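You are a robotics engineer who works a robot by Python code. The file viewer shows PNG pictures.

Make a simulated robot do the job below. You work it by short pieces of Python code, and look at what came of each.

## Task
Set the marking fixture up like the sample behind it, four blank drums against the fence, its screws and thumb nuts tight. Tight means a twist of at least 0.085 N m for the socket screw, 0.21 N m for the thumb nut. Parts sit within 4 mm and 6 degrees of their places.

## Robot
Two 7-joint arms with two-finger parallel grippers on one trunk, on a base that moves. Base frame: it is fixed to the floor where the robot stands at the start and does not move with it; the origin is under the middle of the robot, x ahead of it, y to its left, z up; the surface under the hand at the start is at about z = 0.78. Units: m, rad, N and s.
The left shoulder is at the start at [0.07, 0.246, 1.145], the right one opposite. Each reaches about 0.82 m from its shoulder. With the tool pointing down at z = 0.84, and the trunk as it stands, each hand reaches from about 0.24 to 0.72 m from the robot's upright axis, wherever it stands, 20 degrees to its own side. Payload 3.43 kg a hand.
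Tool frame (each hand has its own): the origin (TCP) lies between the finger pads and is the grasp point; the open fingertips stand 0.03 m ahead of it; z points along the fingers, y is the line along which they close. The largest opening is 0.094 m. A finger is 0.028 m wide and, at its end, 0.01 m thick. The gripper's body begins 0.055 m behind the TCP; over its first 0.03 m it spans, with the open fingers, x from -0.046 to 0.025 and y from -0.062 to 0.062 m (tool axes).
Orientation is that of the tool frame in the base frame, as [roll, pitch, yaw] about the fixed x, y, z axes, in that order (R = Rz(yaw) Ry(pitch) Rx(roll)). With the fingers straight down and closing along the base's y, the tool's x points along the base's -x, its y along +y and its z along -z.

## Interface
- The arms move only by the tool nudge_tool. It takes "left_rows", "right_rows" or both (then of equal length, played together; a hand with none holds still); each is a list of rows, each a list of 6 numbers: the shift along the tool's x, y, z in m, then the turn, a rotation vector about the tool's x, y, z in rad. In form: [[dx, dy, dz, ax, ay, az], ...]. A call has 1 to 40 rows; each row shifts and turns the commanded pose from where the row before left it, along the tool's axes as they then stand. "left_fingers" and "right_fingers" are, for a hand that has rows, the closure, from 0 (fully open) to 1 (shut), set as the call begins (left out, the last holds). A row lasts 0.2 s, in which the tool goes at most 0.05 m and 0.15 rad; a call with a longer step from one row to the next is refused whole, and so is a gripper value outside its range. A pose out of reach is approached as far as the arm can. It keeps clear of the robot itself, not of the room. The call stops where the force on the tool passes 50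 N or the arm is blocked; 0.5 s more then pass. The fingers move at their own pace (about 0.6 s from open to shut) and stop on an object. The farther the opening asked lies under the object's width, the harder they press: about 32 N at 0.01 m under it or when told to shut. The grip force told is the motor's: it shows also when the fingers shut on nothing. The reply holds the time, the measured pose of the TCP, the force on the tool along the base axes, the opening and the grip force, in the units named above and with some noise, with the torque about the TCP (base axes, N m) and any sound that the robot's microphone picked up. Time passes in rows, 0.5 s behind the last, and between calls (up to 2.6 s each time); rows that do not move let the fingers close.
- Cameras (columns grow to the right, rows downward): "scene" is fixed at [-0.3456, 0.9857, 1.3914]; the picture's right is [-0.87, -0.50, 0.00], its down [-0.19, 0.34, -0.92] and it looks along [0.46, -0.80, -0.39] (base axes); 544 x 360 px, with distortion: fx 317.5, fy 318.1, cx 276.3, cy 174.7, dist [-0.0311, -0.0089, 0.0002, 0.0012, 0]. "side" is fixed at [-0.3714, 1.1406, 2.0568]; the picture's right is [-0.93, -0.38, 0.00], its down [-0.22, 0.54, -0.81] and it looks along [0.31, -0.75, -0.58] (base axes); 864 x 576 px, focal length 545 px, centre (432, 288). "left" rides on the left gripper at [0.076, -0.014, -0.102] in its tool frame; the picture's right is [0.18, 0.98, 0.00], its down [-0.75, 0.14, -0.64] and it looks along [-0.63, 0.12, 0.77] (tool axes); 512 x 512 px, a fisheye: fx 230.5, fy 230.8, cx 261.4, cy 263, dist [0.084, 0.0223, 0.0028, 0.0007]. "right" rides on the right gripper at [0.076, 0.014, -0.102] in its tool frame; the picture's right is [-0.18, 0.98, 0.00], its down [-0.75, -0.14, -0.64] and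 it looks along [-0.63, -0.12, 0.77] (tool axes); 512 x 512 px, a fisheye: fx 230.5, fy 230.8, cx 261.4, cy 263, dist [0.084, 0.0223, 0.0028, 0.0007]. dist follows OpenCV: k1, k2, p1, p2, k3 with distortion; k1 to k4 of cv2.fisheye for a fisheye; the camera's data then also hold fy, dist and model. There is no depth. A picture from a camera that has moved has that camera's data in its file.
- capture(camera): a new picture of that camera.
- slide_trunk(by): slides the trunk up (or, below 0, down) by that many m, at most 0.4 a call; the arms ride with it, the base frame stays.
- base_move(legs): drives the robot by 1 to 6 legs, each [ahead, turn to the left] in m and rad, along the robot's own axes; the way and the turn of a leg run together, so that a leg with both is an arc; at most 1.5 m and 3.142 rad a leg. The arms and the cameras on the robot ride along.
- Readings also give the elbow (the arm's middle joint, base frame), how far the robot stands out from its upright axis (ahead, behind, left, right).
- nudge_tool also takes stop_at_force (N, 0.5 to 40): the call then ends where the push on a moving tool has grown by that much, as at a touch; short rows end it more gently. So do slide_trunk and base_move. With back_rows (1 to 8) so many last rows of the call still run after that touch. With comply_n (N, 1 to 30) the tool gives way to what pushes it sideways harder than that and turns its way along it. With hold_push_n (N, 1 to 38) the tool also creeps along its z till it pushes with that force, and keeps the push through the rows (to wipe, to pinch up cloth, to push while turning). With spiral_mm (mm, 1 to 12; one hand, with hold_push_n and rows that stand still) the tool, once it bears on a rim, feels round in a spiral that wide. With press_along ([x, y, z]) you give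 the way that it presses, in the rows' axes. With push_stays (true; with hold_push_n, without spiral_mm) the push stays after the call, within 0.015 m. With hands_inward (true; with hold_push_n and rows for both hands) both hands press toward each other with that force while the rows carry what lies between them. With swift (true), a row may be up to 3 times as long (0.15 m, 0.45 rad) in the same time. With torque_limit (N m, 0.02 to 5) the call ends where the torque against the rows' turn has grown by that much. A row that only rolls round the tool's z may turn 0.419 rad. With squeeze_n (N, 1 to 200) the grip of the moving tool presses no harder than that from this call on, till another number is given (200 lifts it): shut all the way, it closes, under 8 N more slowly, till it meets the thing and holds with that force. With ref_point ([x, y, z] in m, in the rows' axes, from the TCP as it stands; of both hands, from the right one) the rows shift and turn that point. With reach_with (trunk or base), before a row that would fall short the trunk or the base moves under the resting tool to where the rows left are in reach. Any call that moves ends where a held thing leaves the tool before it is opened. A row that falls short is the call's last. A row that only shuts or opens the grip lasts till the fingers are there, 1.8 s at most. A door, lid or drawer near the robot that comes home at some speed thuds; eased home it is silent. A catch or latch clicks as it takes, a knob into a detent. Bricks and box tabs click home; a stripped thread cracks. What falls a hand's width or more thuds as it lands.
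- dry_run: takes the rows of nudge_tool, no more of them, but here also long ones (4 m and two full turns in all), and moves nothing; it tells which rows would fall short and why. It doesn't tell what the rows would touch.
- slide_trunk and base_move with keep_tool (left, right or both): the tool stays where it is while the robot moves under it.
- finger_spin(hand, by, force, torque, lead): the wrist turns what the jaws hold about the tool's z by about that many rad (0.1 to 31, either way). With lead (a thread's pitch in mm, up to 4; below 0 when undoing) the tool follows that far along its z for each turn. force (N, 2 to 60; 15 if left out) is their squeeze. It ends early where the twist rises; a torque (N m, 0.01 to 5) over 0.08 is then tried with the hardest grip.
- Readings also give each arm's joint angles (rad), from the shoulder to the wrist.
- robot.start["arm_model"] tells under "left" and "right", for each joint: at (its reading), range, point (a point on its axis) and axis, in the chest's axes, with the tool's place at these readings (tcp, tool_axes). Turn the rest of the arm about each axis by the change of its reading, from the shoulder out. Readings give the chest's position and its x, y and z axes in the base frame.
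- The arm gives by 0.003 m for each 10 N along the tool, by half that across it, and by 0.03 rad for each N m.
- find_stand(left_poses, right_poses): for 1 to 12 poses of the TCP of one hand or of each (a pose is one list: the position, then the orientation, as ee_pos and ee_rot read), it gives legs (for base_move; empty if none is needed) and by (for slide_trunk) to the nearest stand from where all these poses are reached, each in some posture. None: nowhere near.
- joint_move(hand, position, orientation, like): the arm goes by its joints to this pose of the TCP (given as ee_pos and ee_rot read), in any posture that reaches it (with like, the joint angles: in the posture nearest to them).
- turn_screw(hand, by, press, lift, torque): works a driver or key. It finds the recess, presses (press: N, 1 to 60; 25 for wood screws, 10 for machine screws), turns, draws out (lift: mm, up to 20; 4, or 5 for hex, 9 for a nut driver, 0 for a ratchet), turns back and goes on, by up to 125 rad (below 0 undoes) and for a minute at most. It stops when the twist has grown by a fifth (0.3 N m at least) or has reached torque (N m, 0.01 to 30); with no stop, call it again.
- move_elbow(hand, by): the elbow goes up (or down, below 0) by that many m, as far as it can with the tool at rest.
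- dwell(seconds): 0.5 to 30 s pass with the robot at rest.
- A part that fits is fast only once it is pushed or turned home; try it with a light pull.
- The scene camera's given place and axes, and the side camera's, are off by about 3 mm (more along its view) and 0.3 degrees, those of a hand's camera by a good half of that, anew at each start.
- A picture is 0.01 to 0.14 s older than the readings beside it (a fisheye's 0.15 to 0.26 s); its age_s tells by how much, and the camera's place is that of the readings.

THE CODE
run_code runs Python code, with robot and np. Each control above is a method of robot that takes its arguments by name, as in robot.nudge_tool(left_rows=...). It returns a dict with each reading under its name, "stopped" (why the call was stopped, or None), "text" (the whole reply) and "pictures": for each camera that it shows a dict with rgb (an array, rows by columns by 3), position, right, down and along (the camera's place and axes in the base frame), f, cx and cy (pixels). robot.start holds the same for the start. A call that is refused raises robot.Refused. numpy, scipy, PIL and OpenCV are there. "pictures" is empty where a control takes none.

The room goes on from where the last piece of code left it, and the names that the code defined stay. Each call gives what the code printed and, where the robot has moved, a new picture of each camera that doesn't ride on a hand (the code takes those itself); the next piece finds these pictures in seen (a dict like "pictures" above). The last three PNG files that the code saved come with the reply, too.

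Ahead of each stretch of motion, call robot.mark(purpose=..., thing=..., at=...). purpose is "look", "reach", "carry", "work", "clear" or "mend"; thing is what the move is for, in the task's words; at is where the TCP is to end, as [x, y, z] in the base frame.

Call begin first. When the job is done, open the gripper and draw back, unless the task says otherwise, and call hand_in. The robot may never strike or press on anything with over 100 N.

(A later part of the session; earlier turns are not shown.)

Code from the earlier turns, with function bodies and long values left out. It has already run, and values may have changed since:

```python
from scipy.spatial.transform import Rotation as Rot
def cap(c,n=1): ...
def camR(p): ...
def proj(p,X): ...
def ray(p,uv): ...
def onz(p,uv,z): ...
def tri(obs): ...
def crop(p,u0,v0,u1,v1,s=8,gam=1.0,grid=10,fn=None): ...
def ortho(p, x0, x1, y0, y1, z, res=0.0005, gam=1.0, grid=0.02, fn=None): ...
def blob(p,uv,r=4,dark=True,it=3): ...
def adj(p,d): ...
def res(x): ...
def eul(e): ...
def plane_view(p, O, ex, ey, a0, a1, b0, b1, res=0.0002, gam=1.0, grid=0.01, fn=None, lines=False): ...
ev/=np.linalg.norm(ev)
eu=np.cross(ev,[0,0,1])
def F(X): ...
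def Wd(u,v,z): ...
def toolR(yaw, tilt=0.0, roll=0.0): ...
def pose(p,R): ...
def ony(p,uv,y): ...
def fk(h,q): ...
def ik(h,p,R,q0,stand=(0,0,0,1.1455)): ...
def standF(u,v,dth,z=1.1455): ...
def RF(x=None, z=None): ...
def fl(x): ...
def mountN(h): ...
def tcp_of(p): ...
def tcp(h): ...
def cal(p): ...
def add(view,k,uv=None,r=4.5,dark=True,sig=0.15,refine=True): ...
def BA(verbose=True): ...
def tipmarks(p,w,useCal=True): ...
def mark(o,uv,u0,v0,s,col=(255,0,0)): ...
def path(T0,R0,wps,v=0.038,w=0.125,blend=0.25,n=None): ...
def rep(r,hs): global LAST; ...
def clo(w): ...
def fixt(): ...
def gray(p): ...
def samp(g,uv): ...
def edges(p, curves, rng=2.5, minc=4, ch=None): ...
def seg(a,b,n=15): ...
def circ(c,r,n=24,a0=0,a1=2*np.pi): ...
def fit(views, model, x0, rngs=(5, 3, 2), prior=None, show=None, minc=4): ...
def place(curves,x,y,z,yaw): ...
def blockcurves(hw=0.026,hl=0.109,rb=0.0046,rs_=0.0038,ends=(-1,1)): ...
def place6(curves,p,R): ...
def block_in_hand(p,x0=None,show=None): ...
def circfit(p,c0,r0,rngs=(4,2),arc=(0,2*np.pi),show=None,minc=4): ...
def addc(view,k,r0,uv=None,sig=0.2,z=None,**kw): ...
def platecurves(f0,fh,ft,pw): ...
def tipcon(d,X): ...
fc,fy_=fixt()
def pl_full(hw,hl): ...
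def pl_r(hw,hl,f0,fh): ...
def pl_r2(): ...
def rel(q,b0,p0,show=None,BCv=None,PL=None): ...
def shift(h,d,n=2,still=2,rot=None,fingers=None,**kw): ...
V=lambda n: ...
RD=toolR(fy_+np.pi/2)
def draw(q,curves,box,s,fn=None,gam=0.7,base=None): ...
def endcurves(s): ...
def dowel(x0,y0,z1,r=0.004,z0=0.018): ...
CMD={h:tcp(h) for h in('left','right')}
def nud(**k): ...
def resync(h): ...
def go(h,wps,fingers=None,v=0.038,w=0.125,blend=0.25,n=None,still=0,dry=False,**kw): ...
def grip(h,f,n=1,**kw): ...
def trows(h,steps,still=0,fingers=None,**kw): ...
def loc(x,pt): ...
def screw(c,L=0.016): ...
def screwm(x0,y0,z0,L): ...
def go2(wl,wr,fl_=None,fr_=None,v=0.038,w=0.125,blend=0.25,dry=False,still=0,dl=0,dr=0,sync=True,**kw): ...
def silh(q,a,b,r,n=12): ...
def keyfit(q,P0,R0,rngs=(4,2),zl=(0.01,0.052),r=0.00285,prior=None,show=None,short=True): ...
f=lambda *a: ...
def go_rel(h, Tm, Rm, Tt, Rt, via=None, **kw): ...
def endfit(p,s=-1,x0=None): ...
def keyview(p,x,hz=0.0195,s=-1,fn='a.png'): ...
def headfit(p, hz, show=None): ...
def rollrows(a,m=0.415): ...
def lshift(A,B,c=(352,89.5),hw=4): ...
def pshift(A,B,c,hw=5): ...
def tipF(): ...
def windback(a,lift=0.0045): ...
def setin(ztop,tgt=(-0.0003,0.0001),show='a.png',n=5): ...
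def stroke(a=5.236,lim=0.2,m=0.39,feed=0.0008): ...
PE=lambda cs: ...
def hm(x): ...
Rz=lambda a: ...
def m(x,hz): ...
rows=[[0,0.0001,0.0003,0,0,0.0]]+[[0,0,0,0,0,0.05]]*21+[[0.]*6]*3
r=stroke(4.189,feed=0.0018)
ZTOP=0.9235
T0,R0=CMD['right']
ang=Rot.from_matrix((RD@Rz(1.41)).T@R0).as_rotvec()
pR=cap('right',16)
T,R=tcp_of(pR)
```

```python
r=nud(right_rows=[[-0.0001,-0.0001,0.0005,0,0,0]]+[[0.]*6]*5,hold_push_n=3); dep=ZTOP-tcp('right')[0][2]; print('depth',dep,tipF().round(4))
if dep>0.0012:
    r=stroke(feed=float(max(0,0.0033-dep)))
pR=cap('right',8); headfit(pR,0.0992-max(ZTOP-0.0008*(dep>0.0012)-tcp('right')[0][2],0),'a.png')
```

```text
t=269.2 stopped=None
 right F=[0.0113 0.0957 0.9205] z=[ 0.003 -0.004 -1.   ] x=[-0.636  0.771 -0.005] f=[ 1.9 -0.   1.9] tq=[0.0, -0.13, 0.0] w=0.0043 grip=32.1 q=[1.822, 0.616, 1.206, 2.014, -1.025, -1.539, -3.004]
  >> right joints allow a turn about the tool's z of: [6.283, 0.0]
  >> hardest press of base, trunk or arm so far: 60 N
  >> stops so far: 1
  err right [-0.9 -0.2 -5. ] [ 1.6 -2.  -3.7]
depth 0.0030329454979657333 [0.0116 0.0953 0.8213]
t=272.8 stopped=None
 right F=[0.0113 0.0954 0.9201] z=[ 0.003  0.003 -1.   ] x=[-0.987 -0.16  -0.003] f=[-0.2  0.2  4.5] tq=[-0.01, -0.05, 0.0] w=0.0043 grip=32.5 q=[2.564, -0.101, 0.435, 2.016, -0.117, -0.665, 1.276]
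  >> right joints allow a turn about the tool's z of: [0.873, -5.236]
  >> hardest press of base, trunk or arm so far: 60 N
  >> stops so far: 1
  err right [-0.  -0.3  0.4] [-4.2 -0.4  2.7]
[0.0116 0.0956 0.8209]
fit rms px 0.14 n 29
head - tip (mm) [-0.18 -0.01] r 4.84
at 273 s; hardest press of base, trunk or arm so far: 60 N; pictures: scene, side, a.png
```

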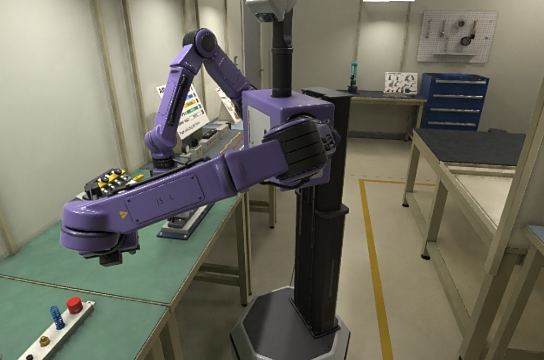

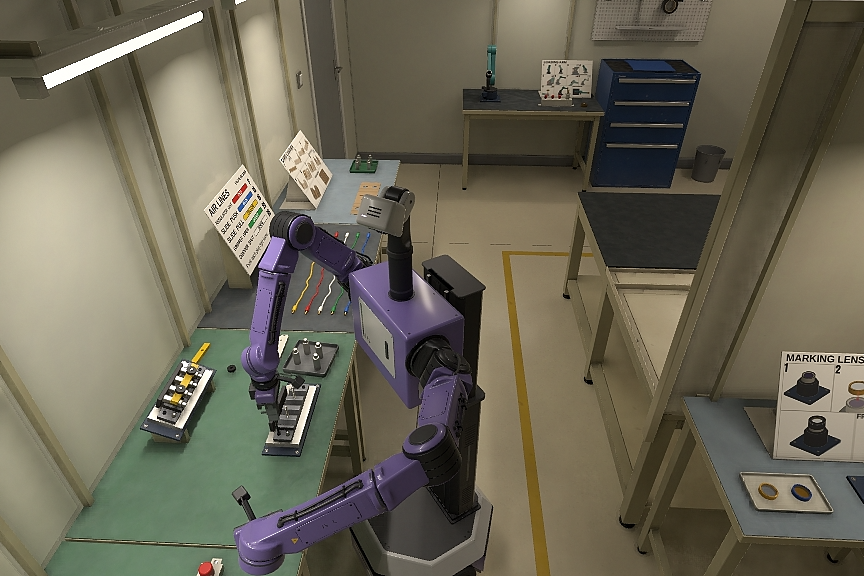

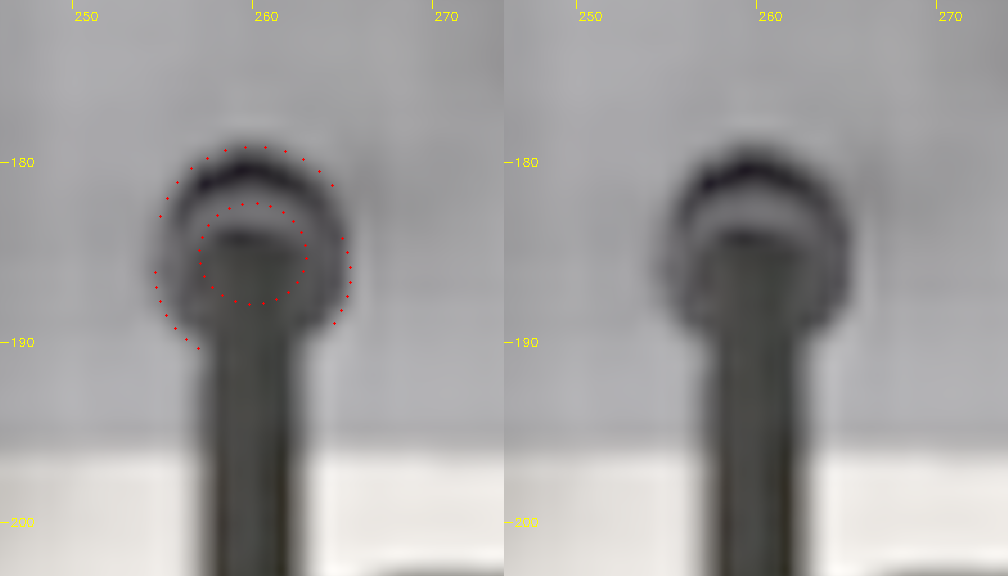

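```python
def leftgap(p,show='a.png'):
    q=cal(p); T,R=tcp_of(p)
    cs=[seg((-0.026,0.079,0.01),(-0.026,0.108,0.01),12),seg((0.026,0.08,0.01),(0.026,0.108,0.01),12),seg((-0.025,0.109,0.01),(0.025,0.109,0.01),18),seg((-0.025,0.068,0.022),(0.025,0.068,0.022),16),seg((-0.026,0.069,0.022),(-0.026,0.075,0.022),4),seg((0.026,0.069,0.022),(0.026,0.075,0.022),4)]
    xE=fit([q],lambda x:place(cs,*x[:4]),[*Wd(-0.001,0.0022,0.805),fy_],rngs=(2.5,1.5,1.2),show=show); print(F(xE[:3]).round(4),np.degrees(xE[3]).round(2))
    PE=lambda c:place(c,*xE); a0=np.arctan2(R[:,0]@ev,R[:,0]@eu)+0.18
    def hm(x): return PE([circ((x[0],x[1],x[3]-0.0057),x[2],12,a0-1.25,a0+1.35),circ((x[0],x[1],x[3]-0.0003),x[2],6,a0+1.45,a0+2.4),circ((x[0],x[1],x[3]-0.0003),x[2],6,a0-2.3,a0-1.35)])
    o=[]
    for hz in (0.016,0.020):
        h_=fit([q],lambda x:hm([*x,hz]),[0.013,0.093,0.0048],rngs=(2,1.5),prior=[.01,.01,.0002]); o.append(h_[:2])
    print('head at 16/20 mm',np.round(o,4)); return np.array(o)
pA2=cap('right',16); oA2=leftgap(pA2,'a.png')
ZTOP-=0.00083
resync('right'); T0,R0=CMD['right']
windback(5.226,lift=0.0052)
pB2=cap('right',16); T,R=tcp_of(pB2); print(tipF().round(4)); headfit(pB2,0.0992+T[2]-ZTOP,'c.png'); oB2=leftgap(pB2,'b.png')
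```

```text
fit rms px 0.2 n 64
[-0.0054  0.0041  0.8049] 16.49
fit rms px 0.12 n 27
fit rms px 0.09 n 27
head at 16/20 mm [[0.0134 0.0932]
 [0.0118 0.0932]]
t=276.7 stopped=None
 right F=[0.0116 0.096  0.925 ] z=[ 0.004 -0.001 -1.   ] x=[-0.625  0.781 -0.004] f=[-0.7 -0.5 -0.3] tq=[0.03, -0.03, -0.03] w=0.0043 grip=31.6 q=[1.824, 0.618, 1.21, 2.016, -1.025, -1.541, -2.986]
  >> right joints allow a turn about the tool's z of: [6.283, -0.175]
  >> hardest press of base, trunk or arm so far: 60 N
  >> stops so far: 1
  err right [ 0.3  0.6 -0.7] [ 1.3 -4.2 -1.2]
[0.0121 0.0959 0.8258]
fit rms px 0.12 n 29
head - tip (mm) [-0.94  0.05] r 4.77
fit rms px 0.22 n 62
[3.000e-04 2.500e-03 8.052e-01] 19.18
fit rms px 0.14 n 26
fit rms px 0.16 n 27
head at 16/20 mm [[0.0135 0.0926]
 [0.0128 0.0939]]
at 277 s; hardest press of base, trunk or arm so far: 60 N; pictures: scene, side, a.png, c.png, b.png
```

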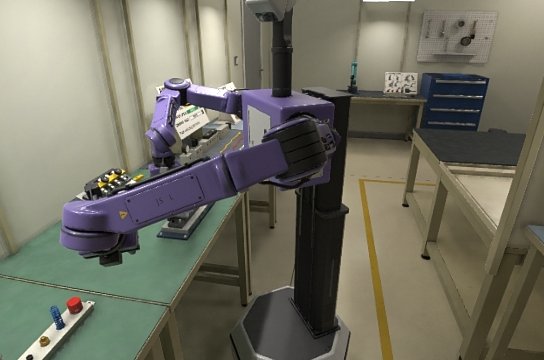

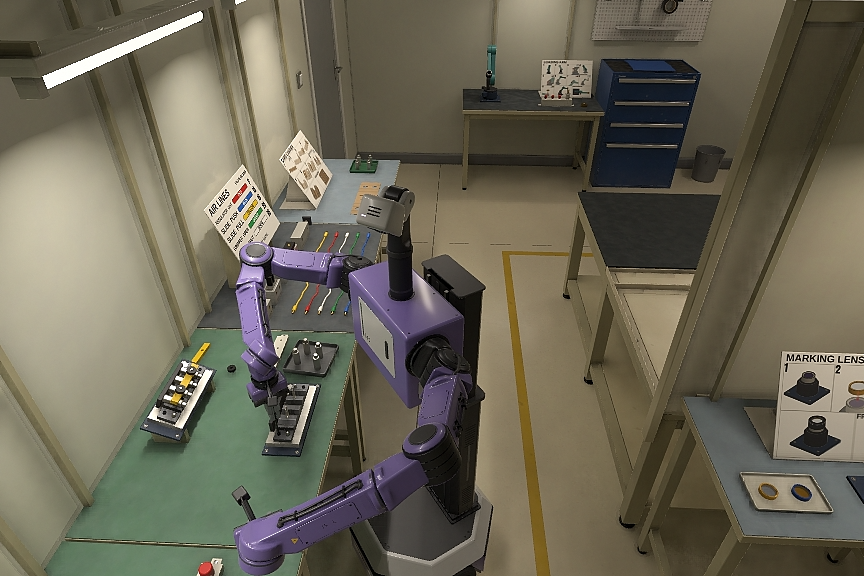

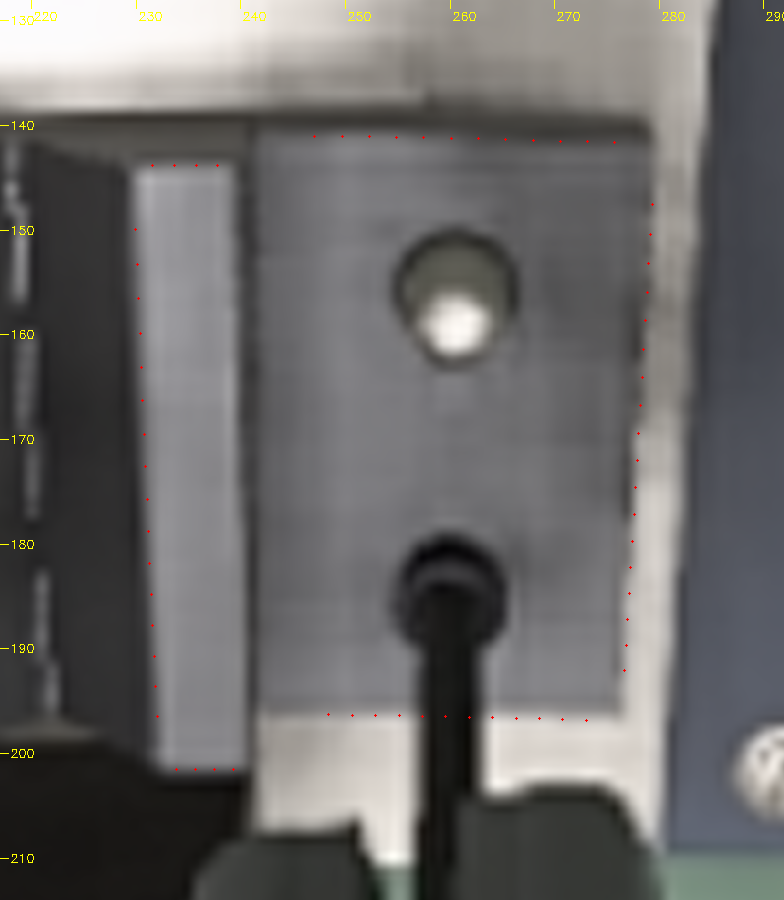

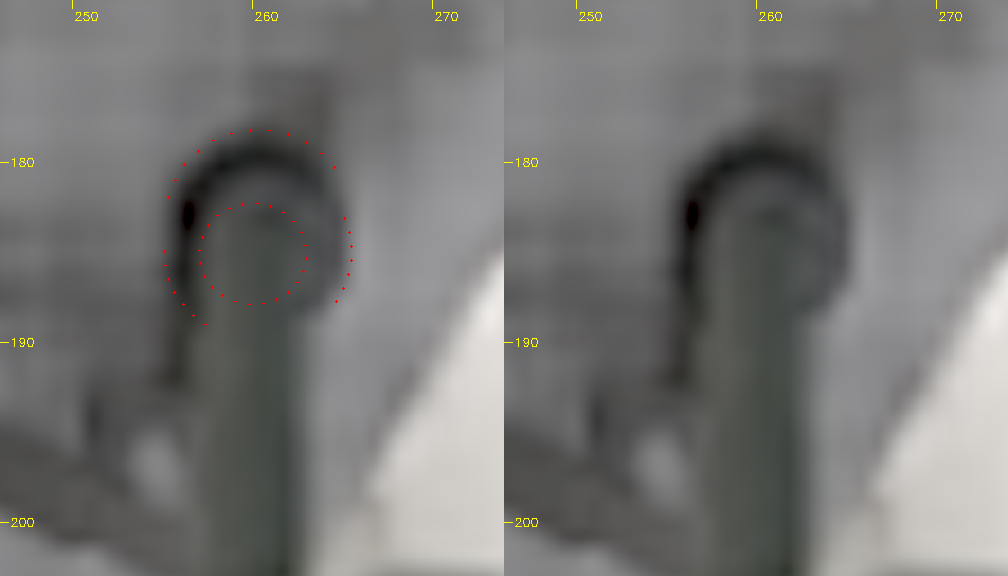

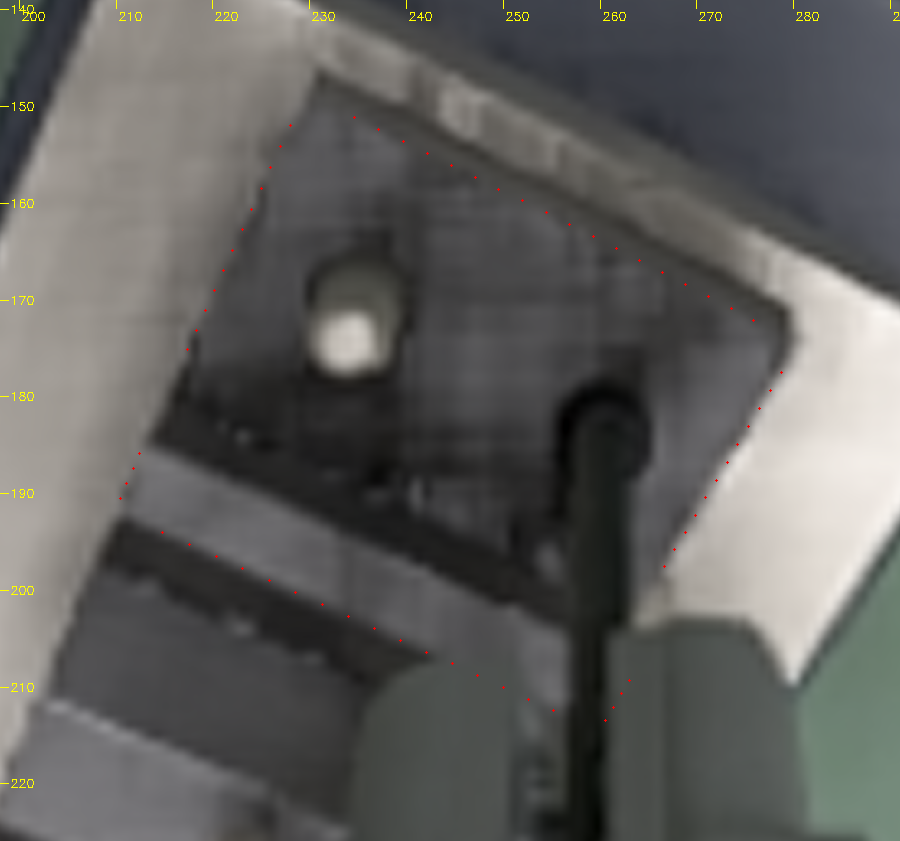

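```python
r=nud(right_rows=[[-0.0005,-0.0001,0.0005,0,0,0]]+[[0.]*6]*5,hold_push_n=3); dep=ZTOP-tcp('right')[0][2]; print('depth',dep,tipF().round(4))
def slowstroke(a=5.226,s=0.148,feed=0.0,lim=0.15):
    n=int(np.ceil((a-0.16)/s)); s=(a-0.16)/n
    rows=[[0,0,feed,0,0,0.08]]+[[0,0,0.0006/n,0,0,s]]*n+[[0,0,0,0,0,0.08]]+[[0.]*6]*2
    r=nud(right_rows=rows,torque_limit=lim); print(tipF().round(4)); return r
if dep>0.0012: r=slowstroke(feed=float(max(0,0.003-dep)))
pR=cap('right',8); headfit(pR,0.096,'a.png')
```

```text
t=278.1 stopped=None
 right F=[0.0112 0.0936 0.9205] z=[ 0.006 -0.001 -1.   ] x=[-0.625  0.781 -0.004] f=[-0.9 -1.2 -0.6] tq=[-0.05, -0.04, 0.02] w=0.0043 grip=32.3 q=[1.819, 0.618, 1.203, 2.016, -1.035, -1.532, -2.986]
  >> right joints allow a turn about the tool's z of: [6.283, -0.175]
  >> hardest press of base, trunk or arm so far: 60 N
  >> stops so far: 1
  err right [-0.4 -1.6 -4.4] [-0.4 -3.7 -0.7]
depth 0.002204893670236241 [0.0118 0.0935 0.8213]
t=286.2 stopped=None
 right F=[0.0115 0.0951 0.9186] z=[ 0.    -0.001 -1.   ] x=[-0.986 -0.167 -0.   ] f=[0.3 0.3 0. ] tq=[0.0, 0.03, 0.03] w=0.0043 grip=32.0 q=[2.559, -0.099, 0.436, 2.014, -0.126, -0.668, 1.274]
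  >> right joints allow a turn about the tool's z of: [0.873, -5.236]
  >> hardest press of base, trunk or arm so far: 60 N
  >> stops so far: 1
  err right [ 0.3  1.5 -0.4] [ 1.4  3.6 -6.8]
[0.0115 0.095  0.8194]
fit rms px 0.12 n 29
head - tip (mm) [-0.02  0.05] r 4.81
at 286 s; hardest press of base, trunk or arm so far: 60 N; pictures: scene, side, a.png
```

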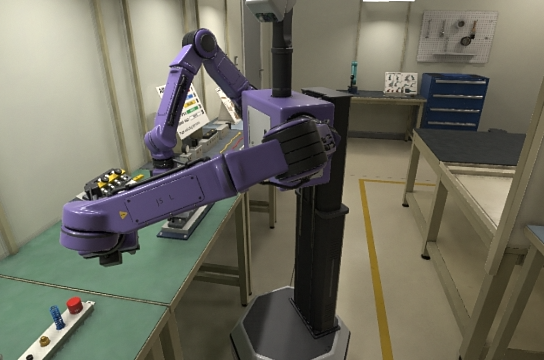

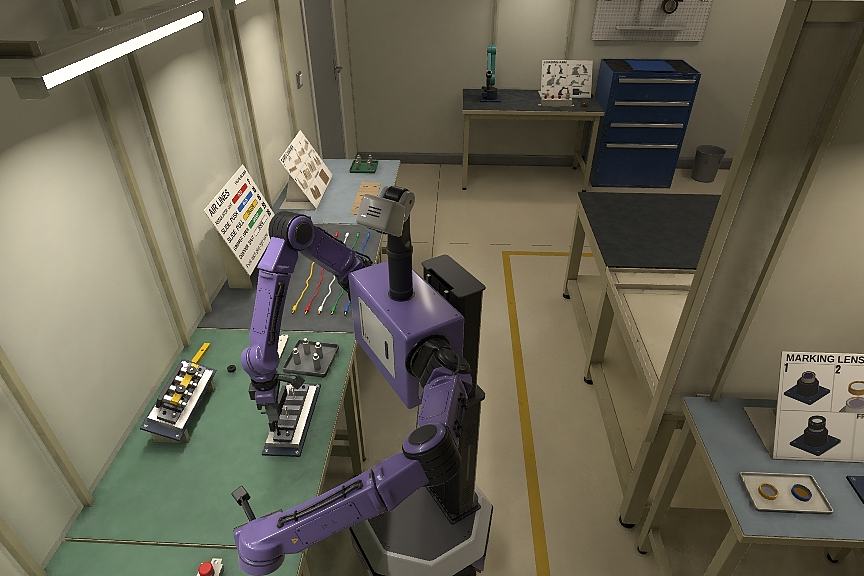

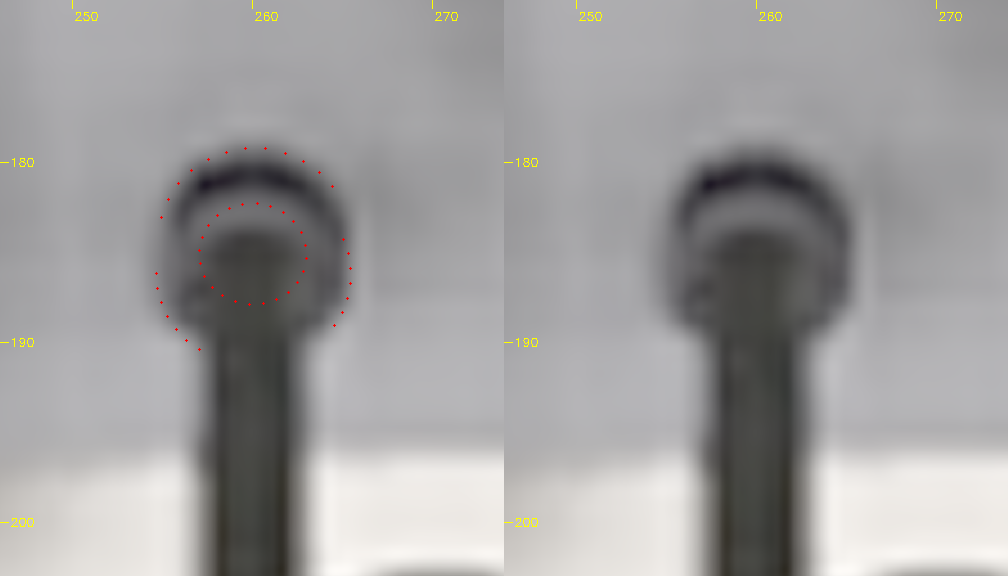

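```python
pA3=cap('right',16); oA3=leftgap(pA3,'a.png')
ZTOP-=0.00083
windback(5.226,lift=float(ZTOP+0.0025-tcp('right')[0][2]))
pB3=cap('right',16); T,R=tcp_of(pB3); print(tipF().round(4)); d=headfit(pB3,0.0992+T[2]-ZTOP,'c.png')-np.array([-0.0003,0.0002])
d=np.clip(d,-0.002,0.002)
r=nud(right_rows=[[float(d[0]),float(d[1]),0.0005,0,0,0]]+[[0.]*6]*5,hold_push_n=3); dep=ZTOP-tcp('right')[0][2]; print('depth',dep,tipF().round(4))
if dep>0.0012: r=slowstroke(feed=float(max(0,0.003-dep)),s=0.14)
pR=cap('right',8); headfit(pR,0.096,'b.png')
```

```text
fit rms px 0.15 n 65
[-0.0015  0.003   0.8043] 18.91
fit rms px 0.12 n 27
fit rms px 0.1 n 27
head at 16/20 mm [[0.0131 0.0931]
 [0.0116 0.0932]]
t=290.1 stopped=None
 right F=[0.0121 0.095  0.9244] z=[ 0.005 -0.002 -1.   ] x=[-0.628  0.778 -0.005] f=[-0.3  0.1 -0.5] tq=[0.01, -0.01, 0.0] w=0.0043 grip=32.3 q=[1.815, 0.621, 1.218, 2.018, -1.025, -1.55, -2.986]
  >> right joints allow a turn about the tool's z of: [6.283, -0.175]
  >> hardest press of base, trunk or arm so far: 60 N
  >> stops so far: 1
  err right [ 0.8  0.8 -0.5] [ 0.1 -3.9 -3.2]
[0.0127 0.0948 0.8252]
fit rms px 0.15 n 29
head - tip (mm) [-0.02  0.19] r 4.83
t=291.5 stopped=None
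 right F=[0.013  0.0955 0.9186] z=[ 0.003 -0.005 -1.   ] x=[-0.626  0.779 -0.006] f=[ 0.3 -1.6  1.7] tq=[-0.09, -0.03, 0.0] w=0.0043 grip=31.7 q=[1.806, 0.616, 1.211, 2.012, -1.037, -1.543, -2.986]
  >> right joints allow a turn about the tool's z of: [6.283, -0.175]
  >> hardest press of base, trunk or arm so far: 60 N
  >> stops so far: 1
  err right [ 1.6  0.8 -5.7] [ 3.3 -3.9 -0.5]
depth 0.003289739175777018 [0.0134 0.0951 0.8194]
Traceback (most recent call last):
  File "code118", line 7, in <module>
    if dep>0.0012: r=slowstroke(feed=float(max(0,0.003-dep)),s=0.14)
                     ~~~~~~~~~~^^^^^^^^^^^^^^^^^^^^^^^^^^^^^^^^^^^^^
  File "code117", line 5, in slowstroke
    r=nud(right_rows=rows,torque_limit=lim); print(tipF().round(4)); return r
  File "code49", line 5, in nud
    r=robot.nudge_tool(**k); hs=[h for h in('left','right') if h+'_rows' in k]; rep(r,hs)
Refused: the rows must be a list of 1 to 40 entries
at 292 s; hardest press of base, trunk or arm so far: 60 N; pictures: scene, side, a.png, c.png
```

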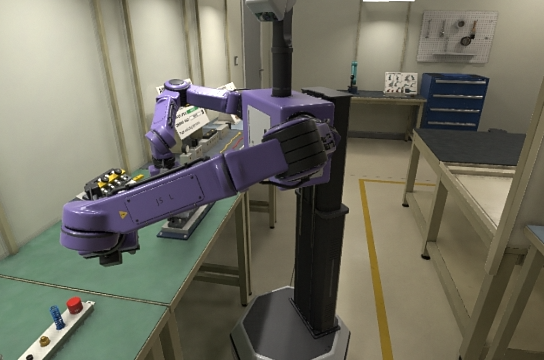

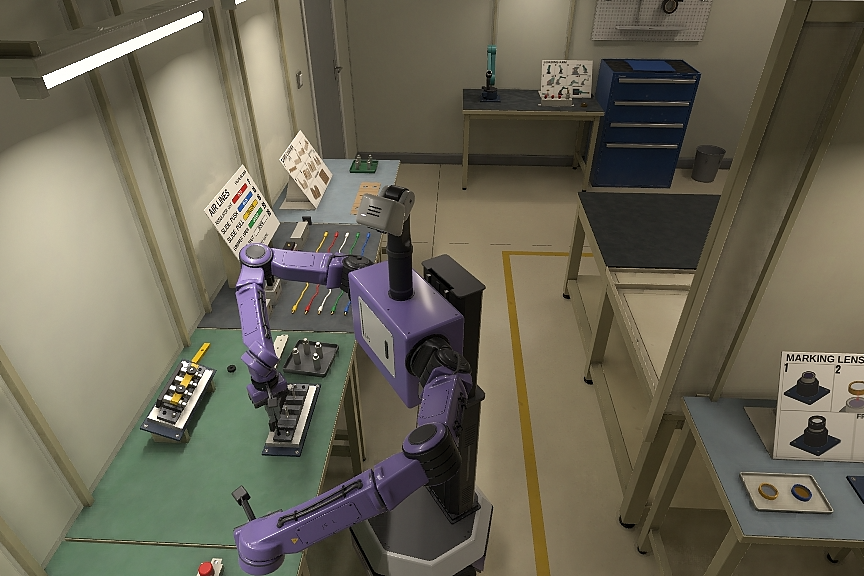

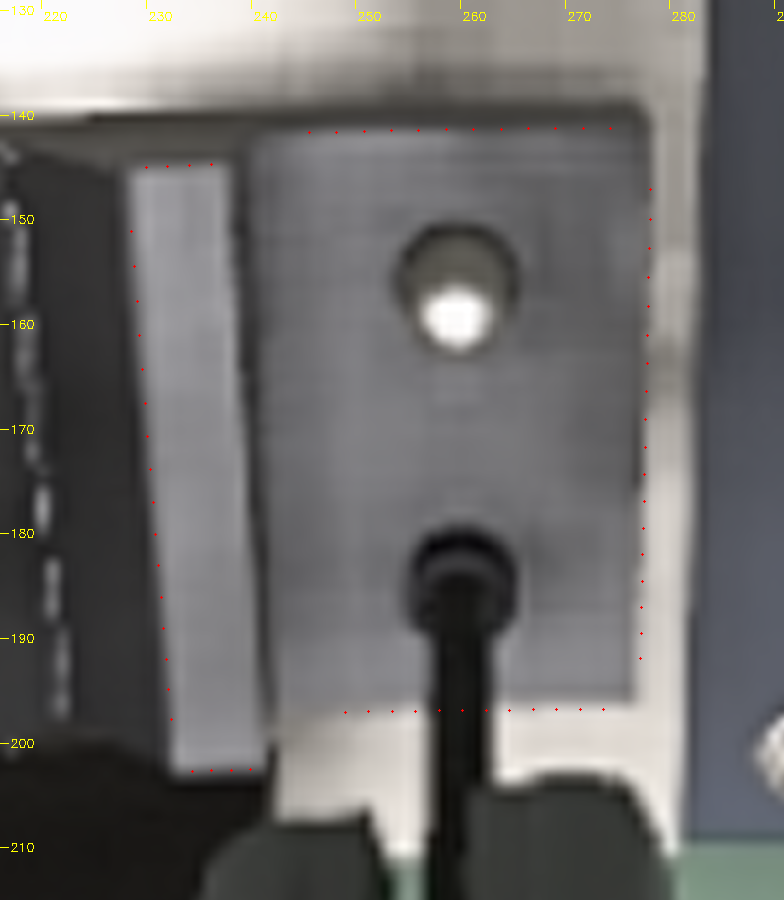

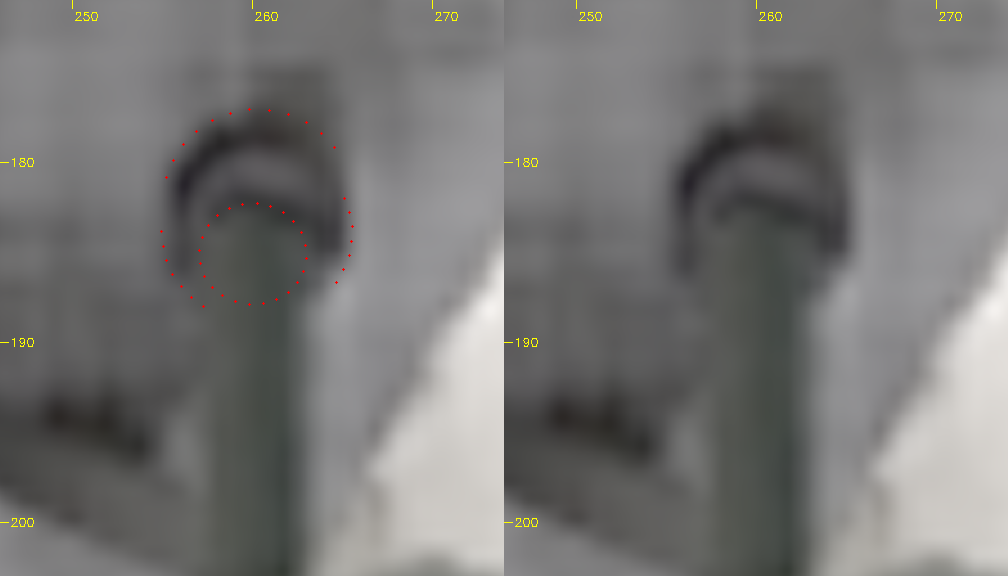

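```python
r=slowstroke(a=3.7,s=0.1,lim=0.17)
pR=cap('right',8); headfit(pR,0.096,'b.png')
```

```text
t=299.6 stopped=None
 right F=[0.0119 0.0947 0.9205] z=[-0.001 -0.007 -1.   ] x=[ 0.129 -0.992  0.007] f=[ 0.5 -2.2  0. ] tq=[-0.12, -0.08, 0.02] w=0.0043 grip=32.4 q=[2.365, 0.22, 0.642, 2.007, -0.658, -0.906, 0.243]
  >> right joints allow a turn about the tool's z of: [2.443, -3.84]
  >> hardest press of base, trunk or arm so far: 60 N
  >> stops so far: 1
  err right [-1.1 -0.9  2.5] [ -5.2   5.4 -11.3]
[0.0118 0.094  0.8213]
fit rms px 0.07 n 29
head - tip (mm) [0.37 0.33] r 4.75
at 300 s; hardest press of base, trunk or arm so far: 60 N; pictures: scene, side, b.png
```

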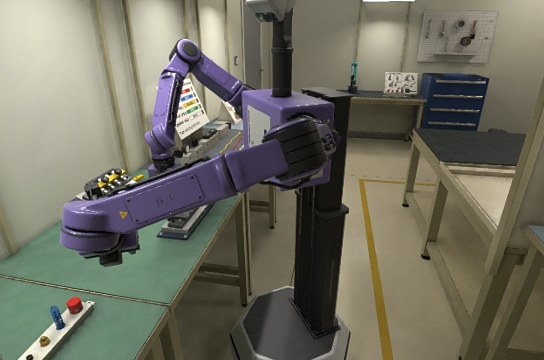

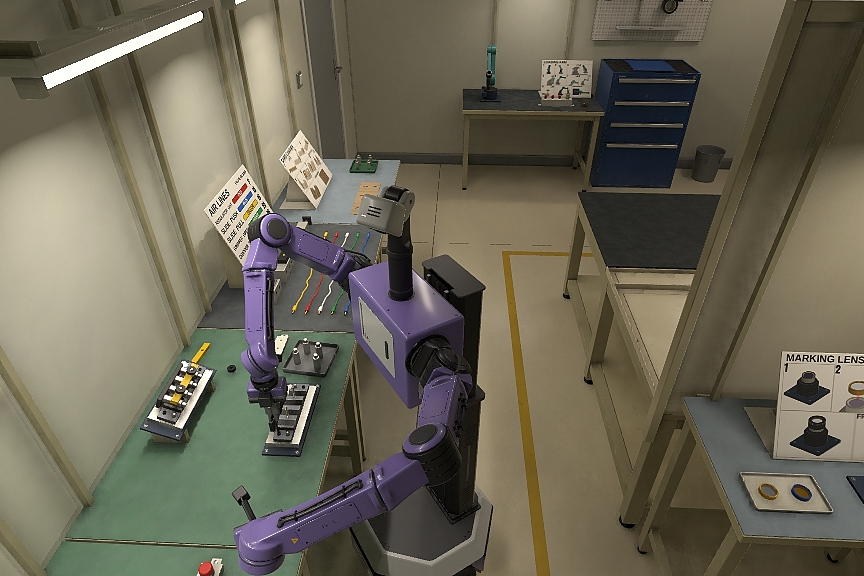

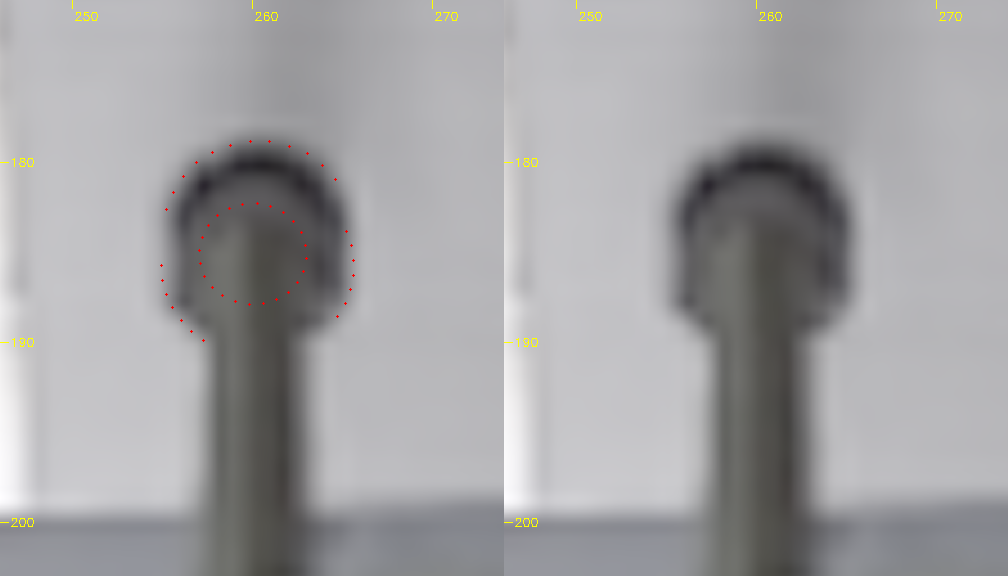

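```python
resync('right')
r=slowstroke(a=1.53,s=0.1,lim=0.17,feed=0.0022)
pA4=cap('right',16); headfit(pA4,0.096,'b.png'); leftgap(pA4,'a.png')
```

```text
t=303.3 stopped=None
 right F=[0.0124 0.0965 0.9177] z=[ 0.002 -0.003 -1.   ] x=[-0.986 -0.165 -0.001] f=[-0.3 -0.3  0. ] tq=[0.0, -0.01, 0.02] w=0.0043 grip=32.0 q=[2.546, -0.091, 0.44, 2.009, -0.145, -0.674, 1.295]
  >> right joints allow a turn about the tool's z of: [0.873, -5.236]
  >> hardest press of base, trunk or arm so far: 60 N
  >> stops so far: 1
  err right [0.5 1.8 0.1] [-3.6 -3.4  4.9]
[0.0125 0.0962 0.8185]
fit rms px 0.04 n 29
head - tip (mm) [-0.38 -0.04] r 4.77
fit rms px 0.15 n 65
[-0.0022  0.0044  0.8044] 17.78
fit rms px 0.03 n 27
fit rms px 0.09 n 27
head at 16/20 mm [[0.013  0.0931]
 [0.0114 0.0932]]
at 303 s; hardest press of base, trunk or arm so far: 60 N; pictures: scene, side, b.png, a.png
```

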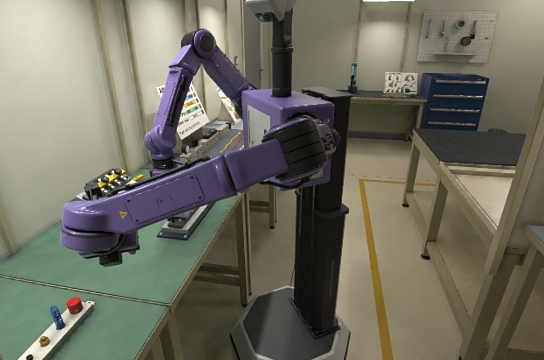

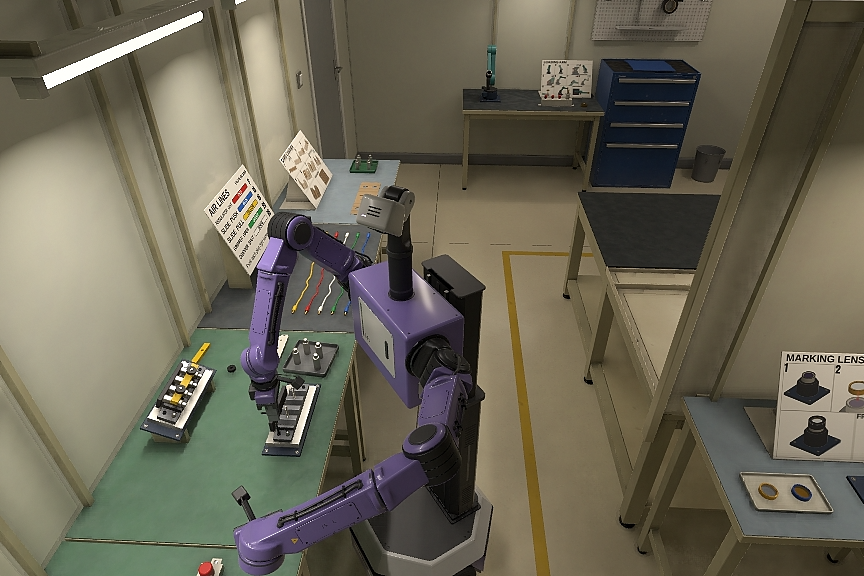

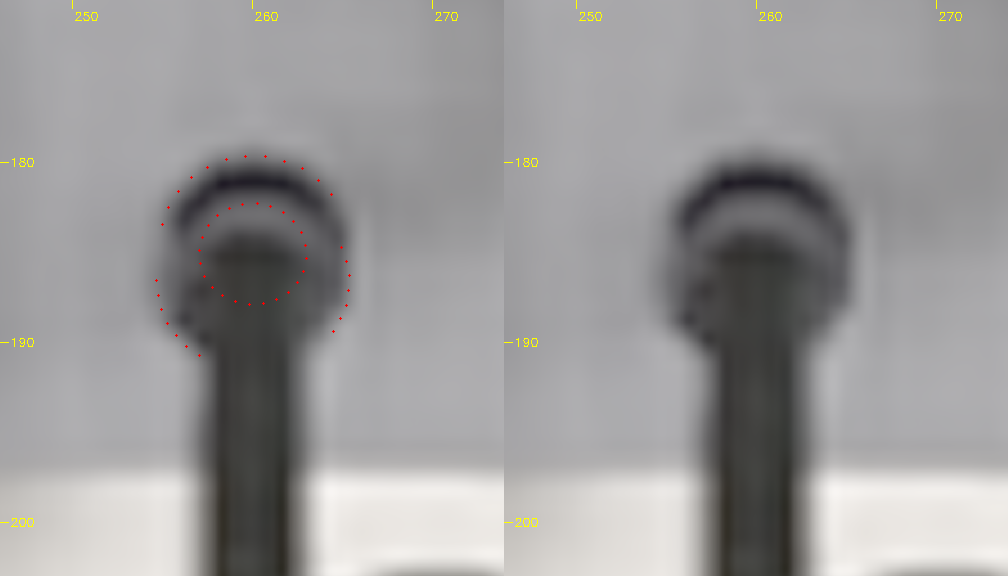

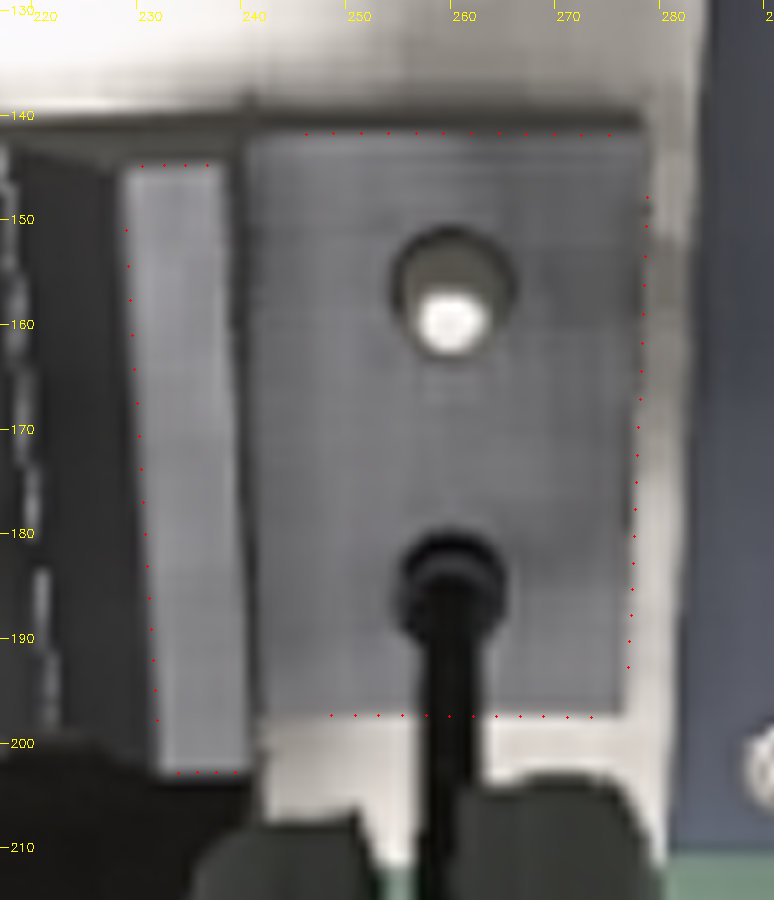

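```python
ZTOP-=0.00083
windback(5.226,lift=float(ZTOP+0.0025-tcp('right')[0][2]))
pB4=cap('right',16); T,R=tcp_of(pB4); print(tipF().round(4)); d=headfit(pB4,0.0992+T[2]-ZTOP,'c.png')-np.array([-0.0003,0.0002])
d=np.clip(d,-0.002,0.002)
r=nud(right_rows=[[float(d[0]),float(d[1]),0.0005,0,0,0]]+[[0.]*6]*5,hold_push_n=3); dep=ZTOP-tcp('right')[0][2]; print('depth',dep,tipF().round(4))
if dep>0.0012: r=slowstroke(a=3.7,s=0.1,feed=float(max(0,0.0036-dep)),lim=0.17)
pR=cap('right',8); headfit(pR,0.096,'b.png')
```

```text
t=307.2 stopped=None
 right F=[0.0117 0.0947 0.9233] z=[ 0.003 -0.003 -1.   ] x=[-0.63   0.777 -0.005] f=[ 0.6  0.1 -0.9] tq=[0.01, 0.0, 0.02] w=0.0043 grip=32.5 q=[1.819, 0.62, 1.218, 2.014, -1.019, -1.553, -2.991]
  >> right joints allow a turn about the tool's z of: [6.283, -0.175]
  >> hardest press of base, trunk or arm so far: 60 N
  >> stops so far: 1
  err right [-0.4 -0.8 -0.4] [-4.7 -0.4  1.3]
[0.012  0.0943 0.8242]
fit rms px 0.15 n 29
head - tip (mm) [-0.23  0.11] r 4.81
t=308.6 stopped=None
 right F=[0.0117 0.0956 0.919 ] z=[ 0.005 -0.001 -1.   ] x=[-0.63   0.777 -0.005] f=[-1.1  0.9 -0.1] tq=[0.07, -0.01, 0.0] w=0.0043 grip=31.2 q=[1.812, 0.621, 1.213, 2.018, -1.033, -1.543, -2.991]
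  >> right joints allow a turn about the tool's z of: [6.283, -0.175]
  >> hardest press of base, trunk or arm so far: 60 N
  >> stops so far: 1
  err right [-0.1  0.5 -4.1] [-6.6 -0.2  1.2]
depth 0.002012530290287917 [0.0123 0.0955 0.8198]
t=318.2 stopped=stopped in row 38 (right hand): the torque grew by the amount asked; the commanded pose is now the measured one
 right F=[0.0119 0.0956 0.9174] z=[ 0.     0.002 -1.   ] x=[ 0.234 -0.972 -0.002] f=[-0.3  0.1  0.9] tq=[0.01, -0.03, 0.01] w=0.0043 grip=31.5 q=[2.344, 0.251, 0.658, 2.016, -0.709, -0.915, 0.173]
  >> right joints allow a turn about the tool's z of: [2.618, -3.665]
  >> hardest press of base, trunk or arm so far: 60 N
  >> stops so far: 1
  >> stopped in row 38 (right hand): the torque grew by the amount asked; the commanded pose is now the measured one
  err right [0.2 0.  0.6] [   0.2   -7.  -112.7]
[0.012  0.0959 0.8182]
fit rms px 0.15 n 29
head - tip (mm) [-0.12  0.39] r 4.75
at 318 s; hardest press of base, trunk or arm so far: 60 N; pictures: scene, side, c.png, b.png
```

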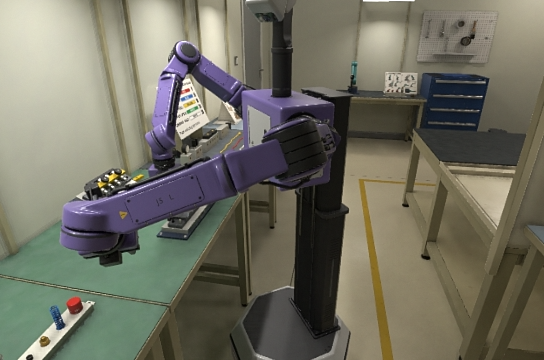

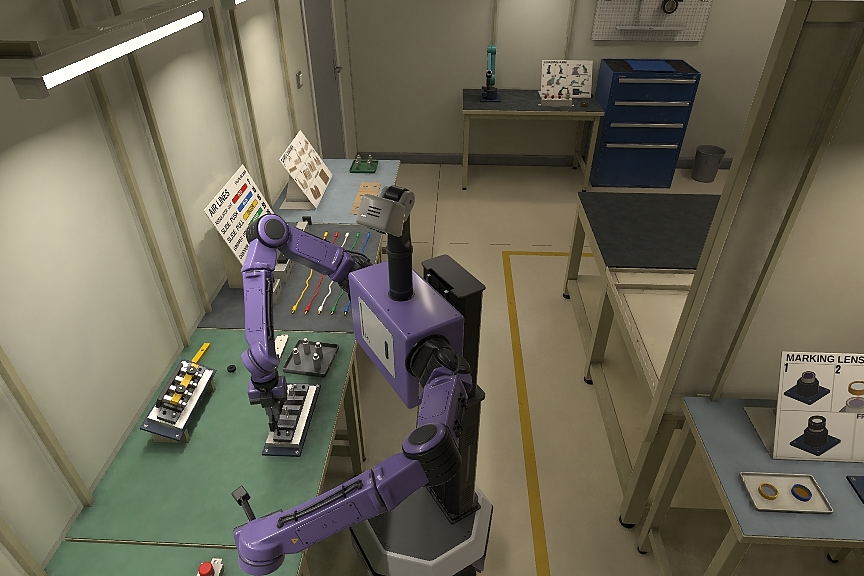

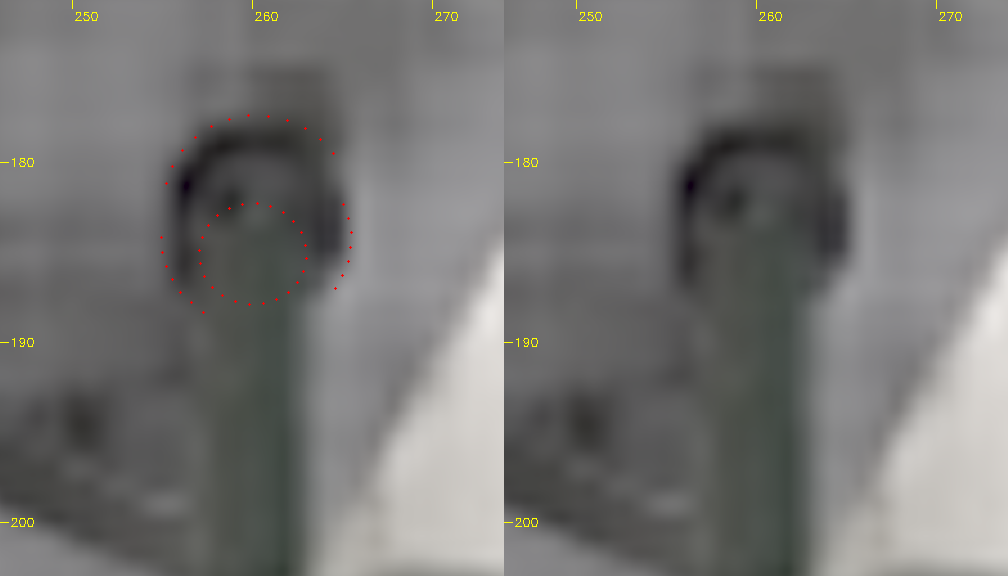

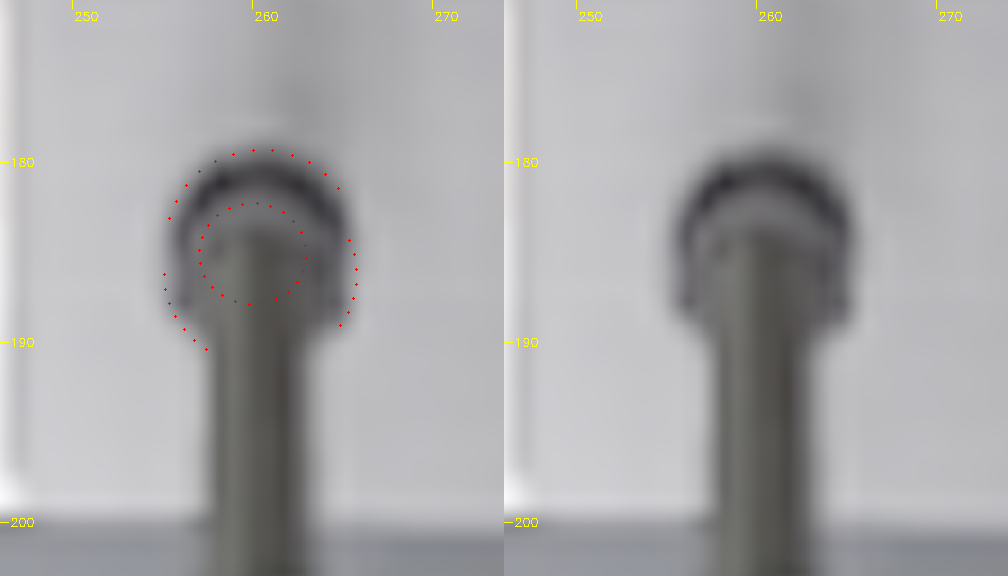

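```python
R_before=tcp('right')[1]
r=nud(right_rows=[[0,0,0,0,0,0.05]]*12+[[0.]*6]*2,torque_limit=0.2)
print(Rot.from_matrix(R_before.T@tcp('right')[1]).as_rotvec())
pA5=cap('right',16); leftgap(pA5,'a.png')
```

```text
t=320.2 stopped=stopped in row 5 (right hand): the torque grew by the amount asked; the commanded pose is now the measured one
 right F=[0.013  0.0949 0.9179] z=[ 0.003  0.004 -1.   ] x=[ 0.05  -0.999 -0.003] f=[ 0.  -0.5  0.5] tq=[-0.02, 0.02, -0.01] w=0.0045 grip=32.4 q=[2.377, 0.208, 0.625, 2.018, -0.66, -0.867, 0.307]
  >> right joints allow a turn about the tool's z of: [2.443, -3.84]
  >> hardest press of base, trunk or arm so far: 60 N
  >> stops so far: 1
  >> stopped in row 5 (right hand): the torque grew by the amount asked; the commanded pose is now the measured one
  err right [ 1.1 -0.7  0.5] [   2.8   -1.8 -413.3]
[ 0.00320295 -0.00092088  0.18671482]
fit rms px 0.28 n 66
[0.0011 0.0013 0.8066] 20.47
fit rms px 0.15 n 27
fit rms px 0.18 n 27
head at 16/20 mm [[0.0128 0.0932]
 [0.0125 0.0917]]
at 320 s; hardest press of base, trunk or arm so far: 60 N; pictures: scene, side, a.png
```

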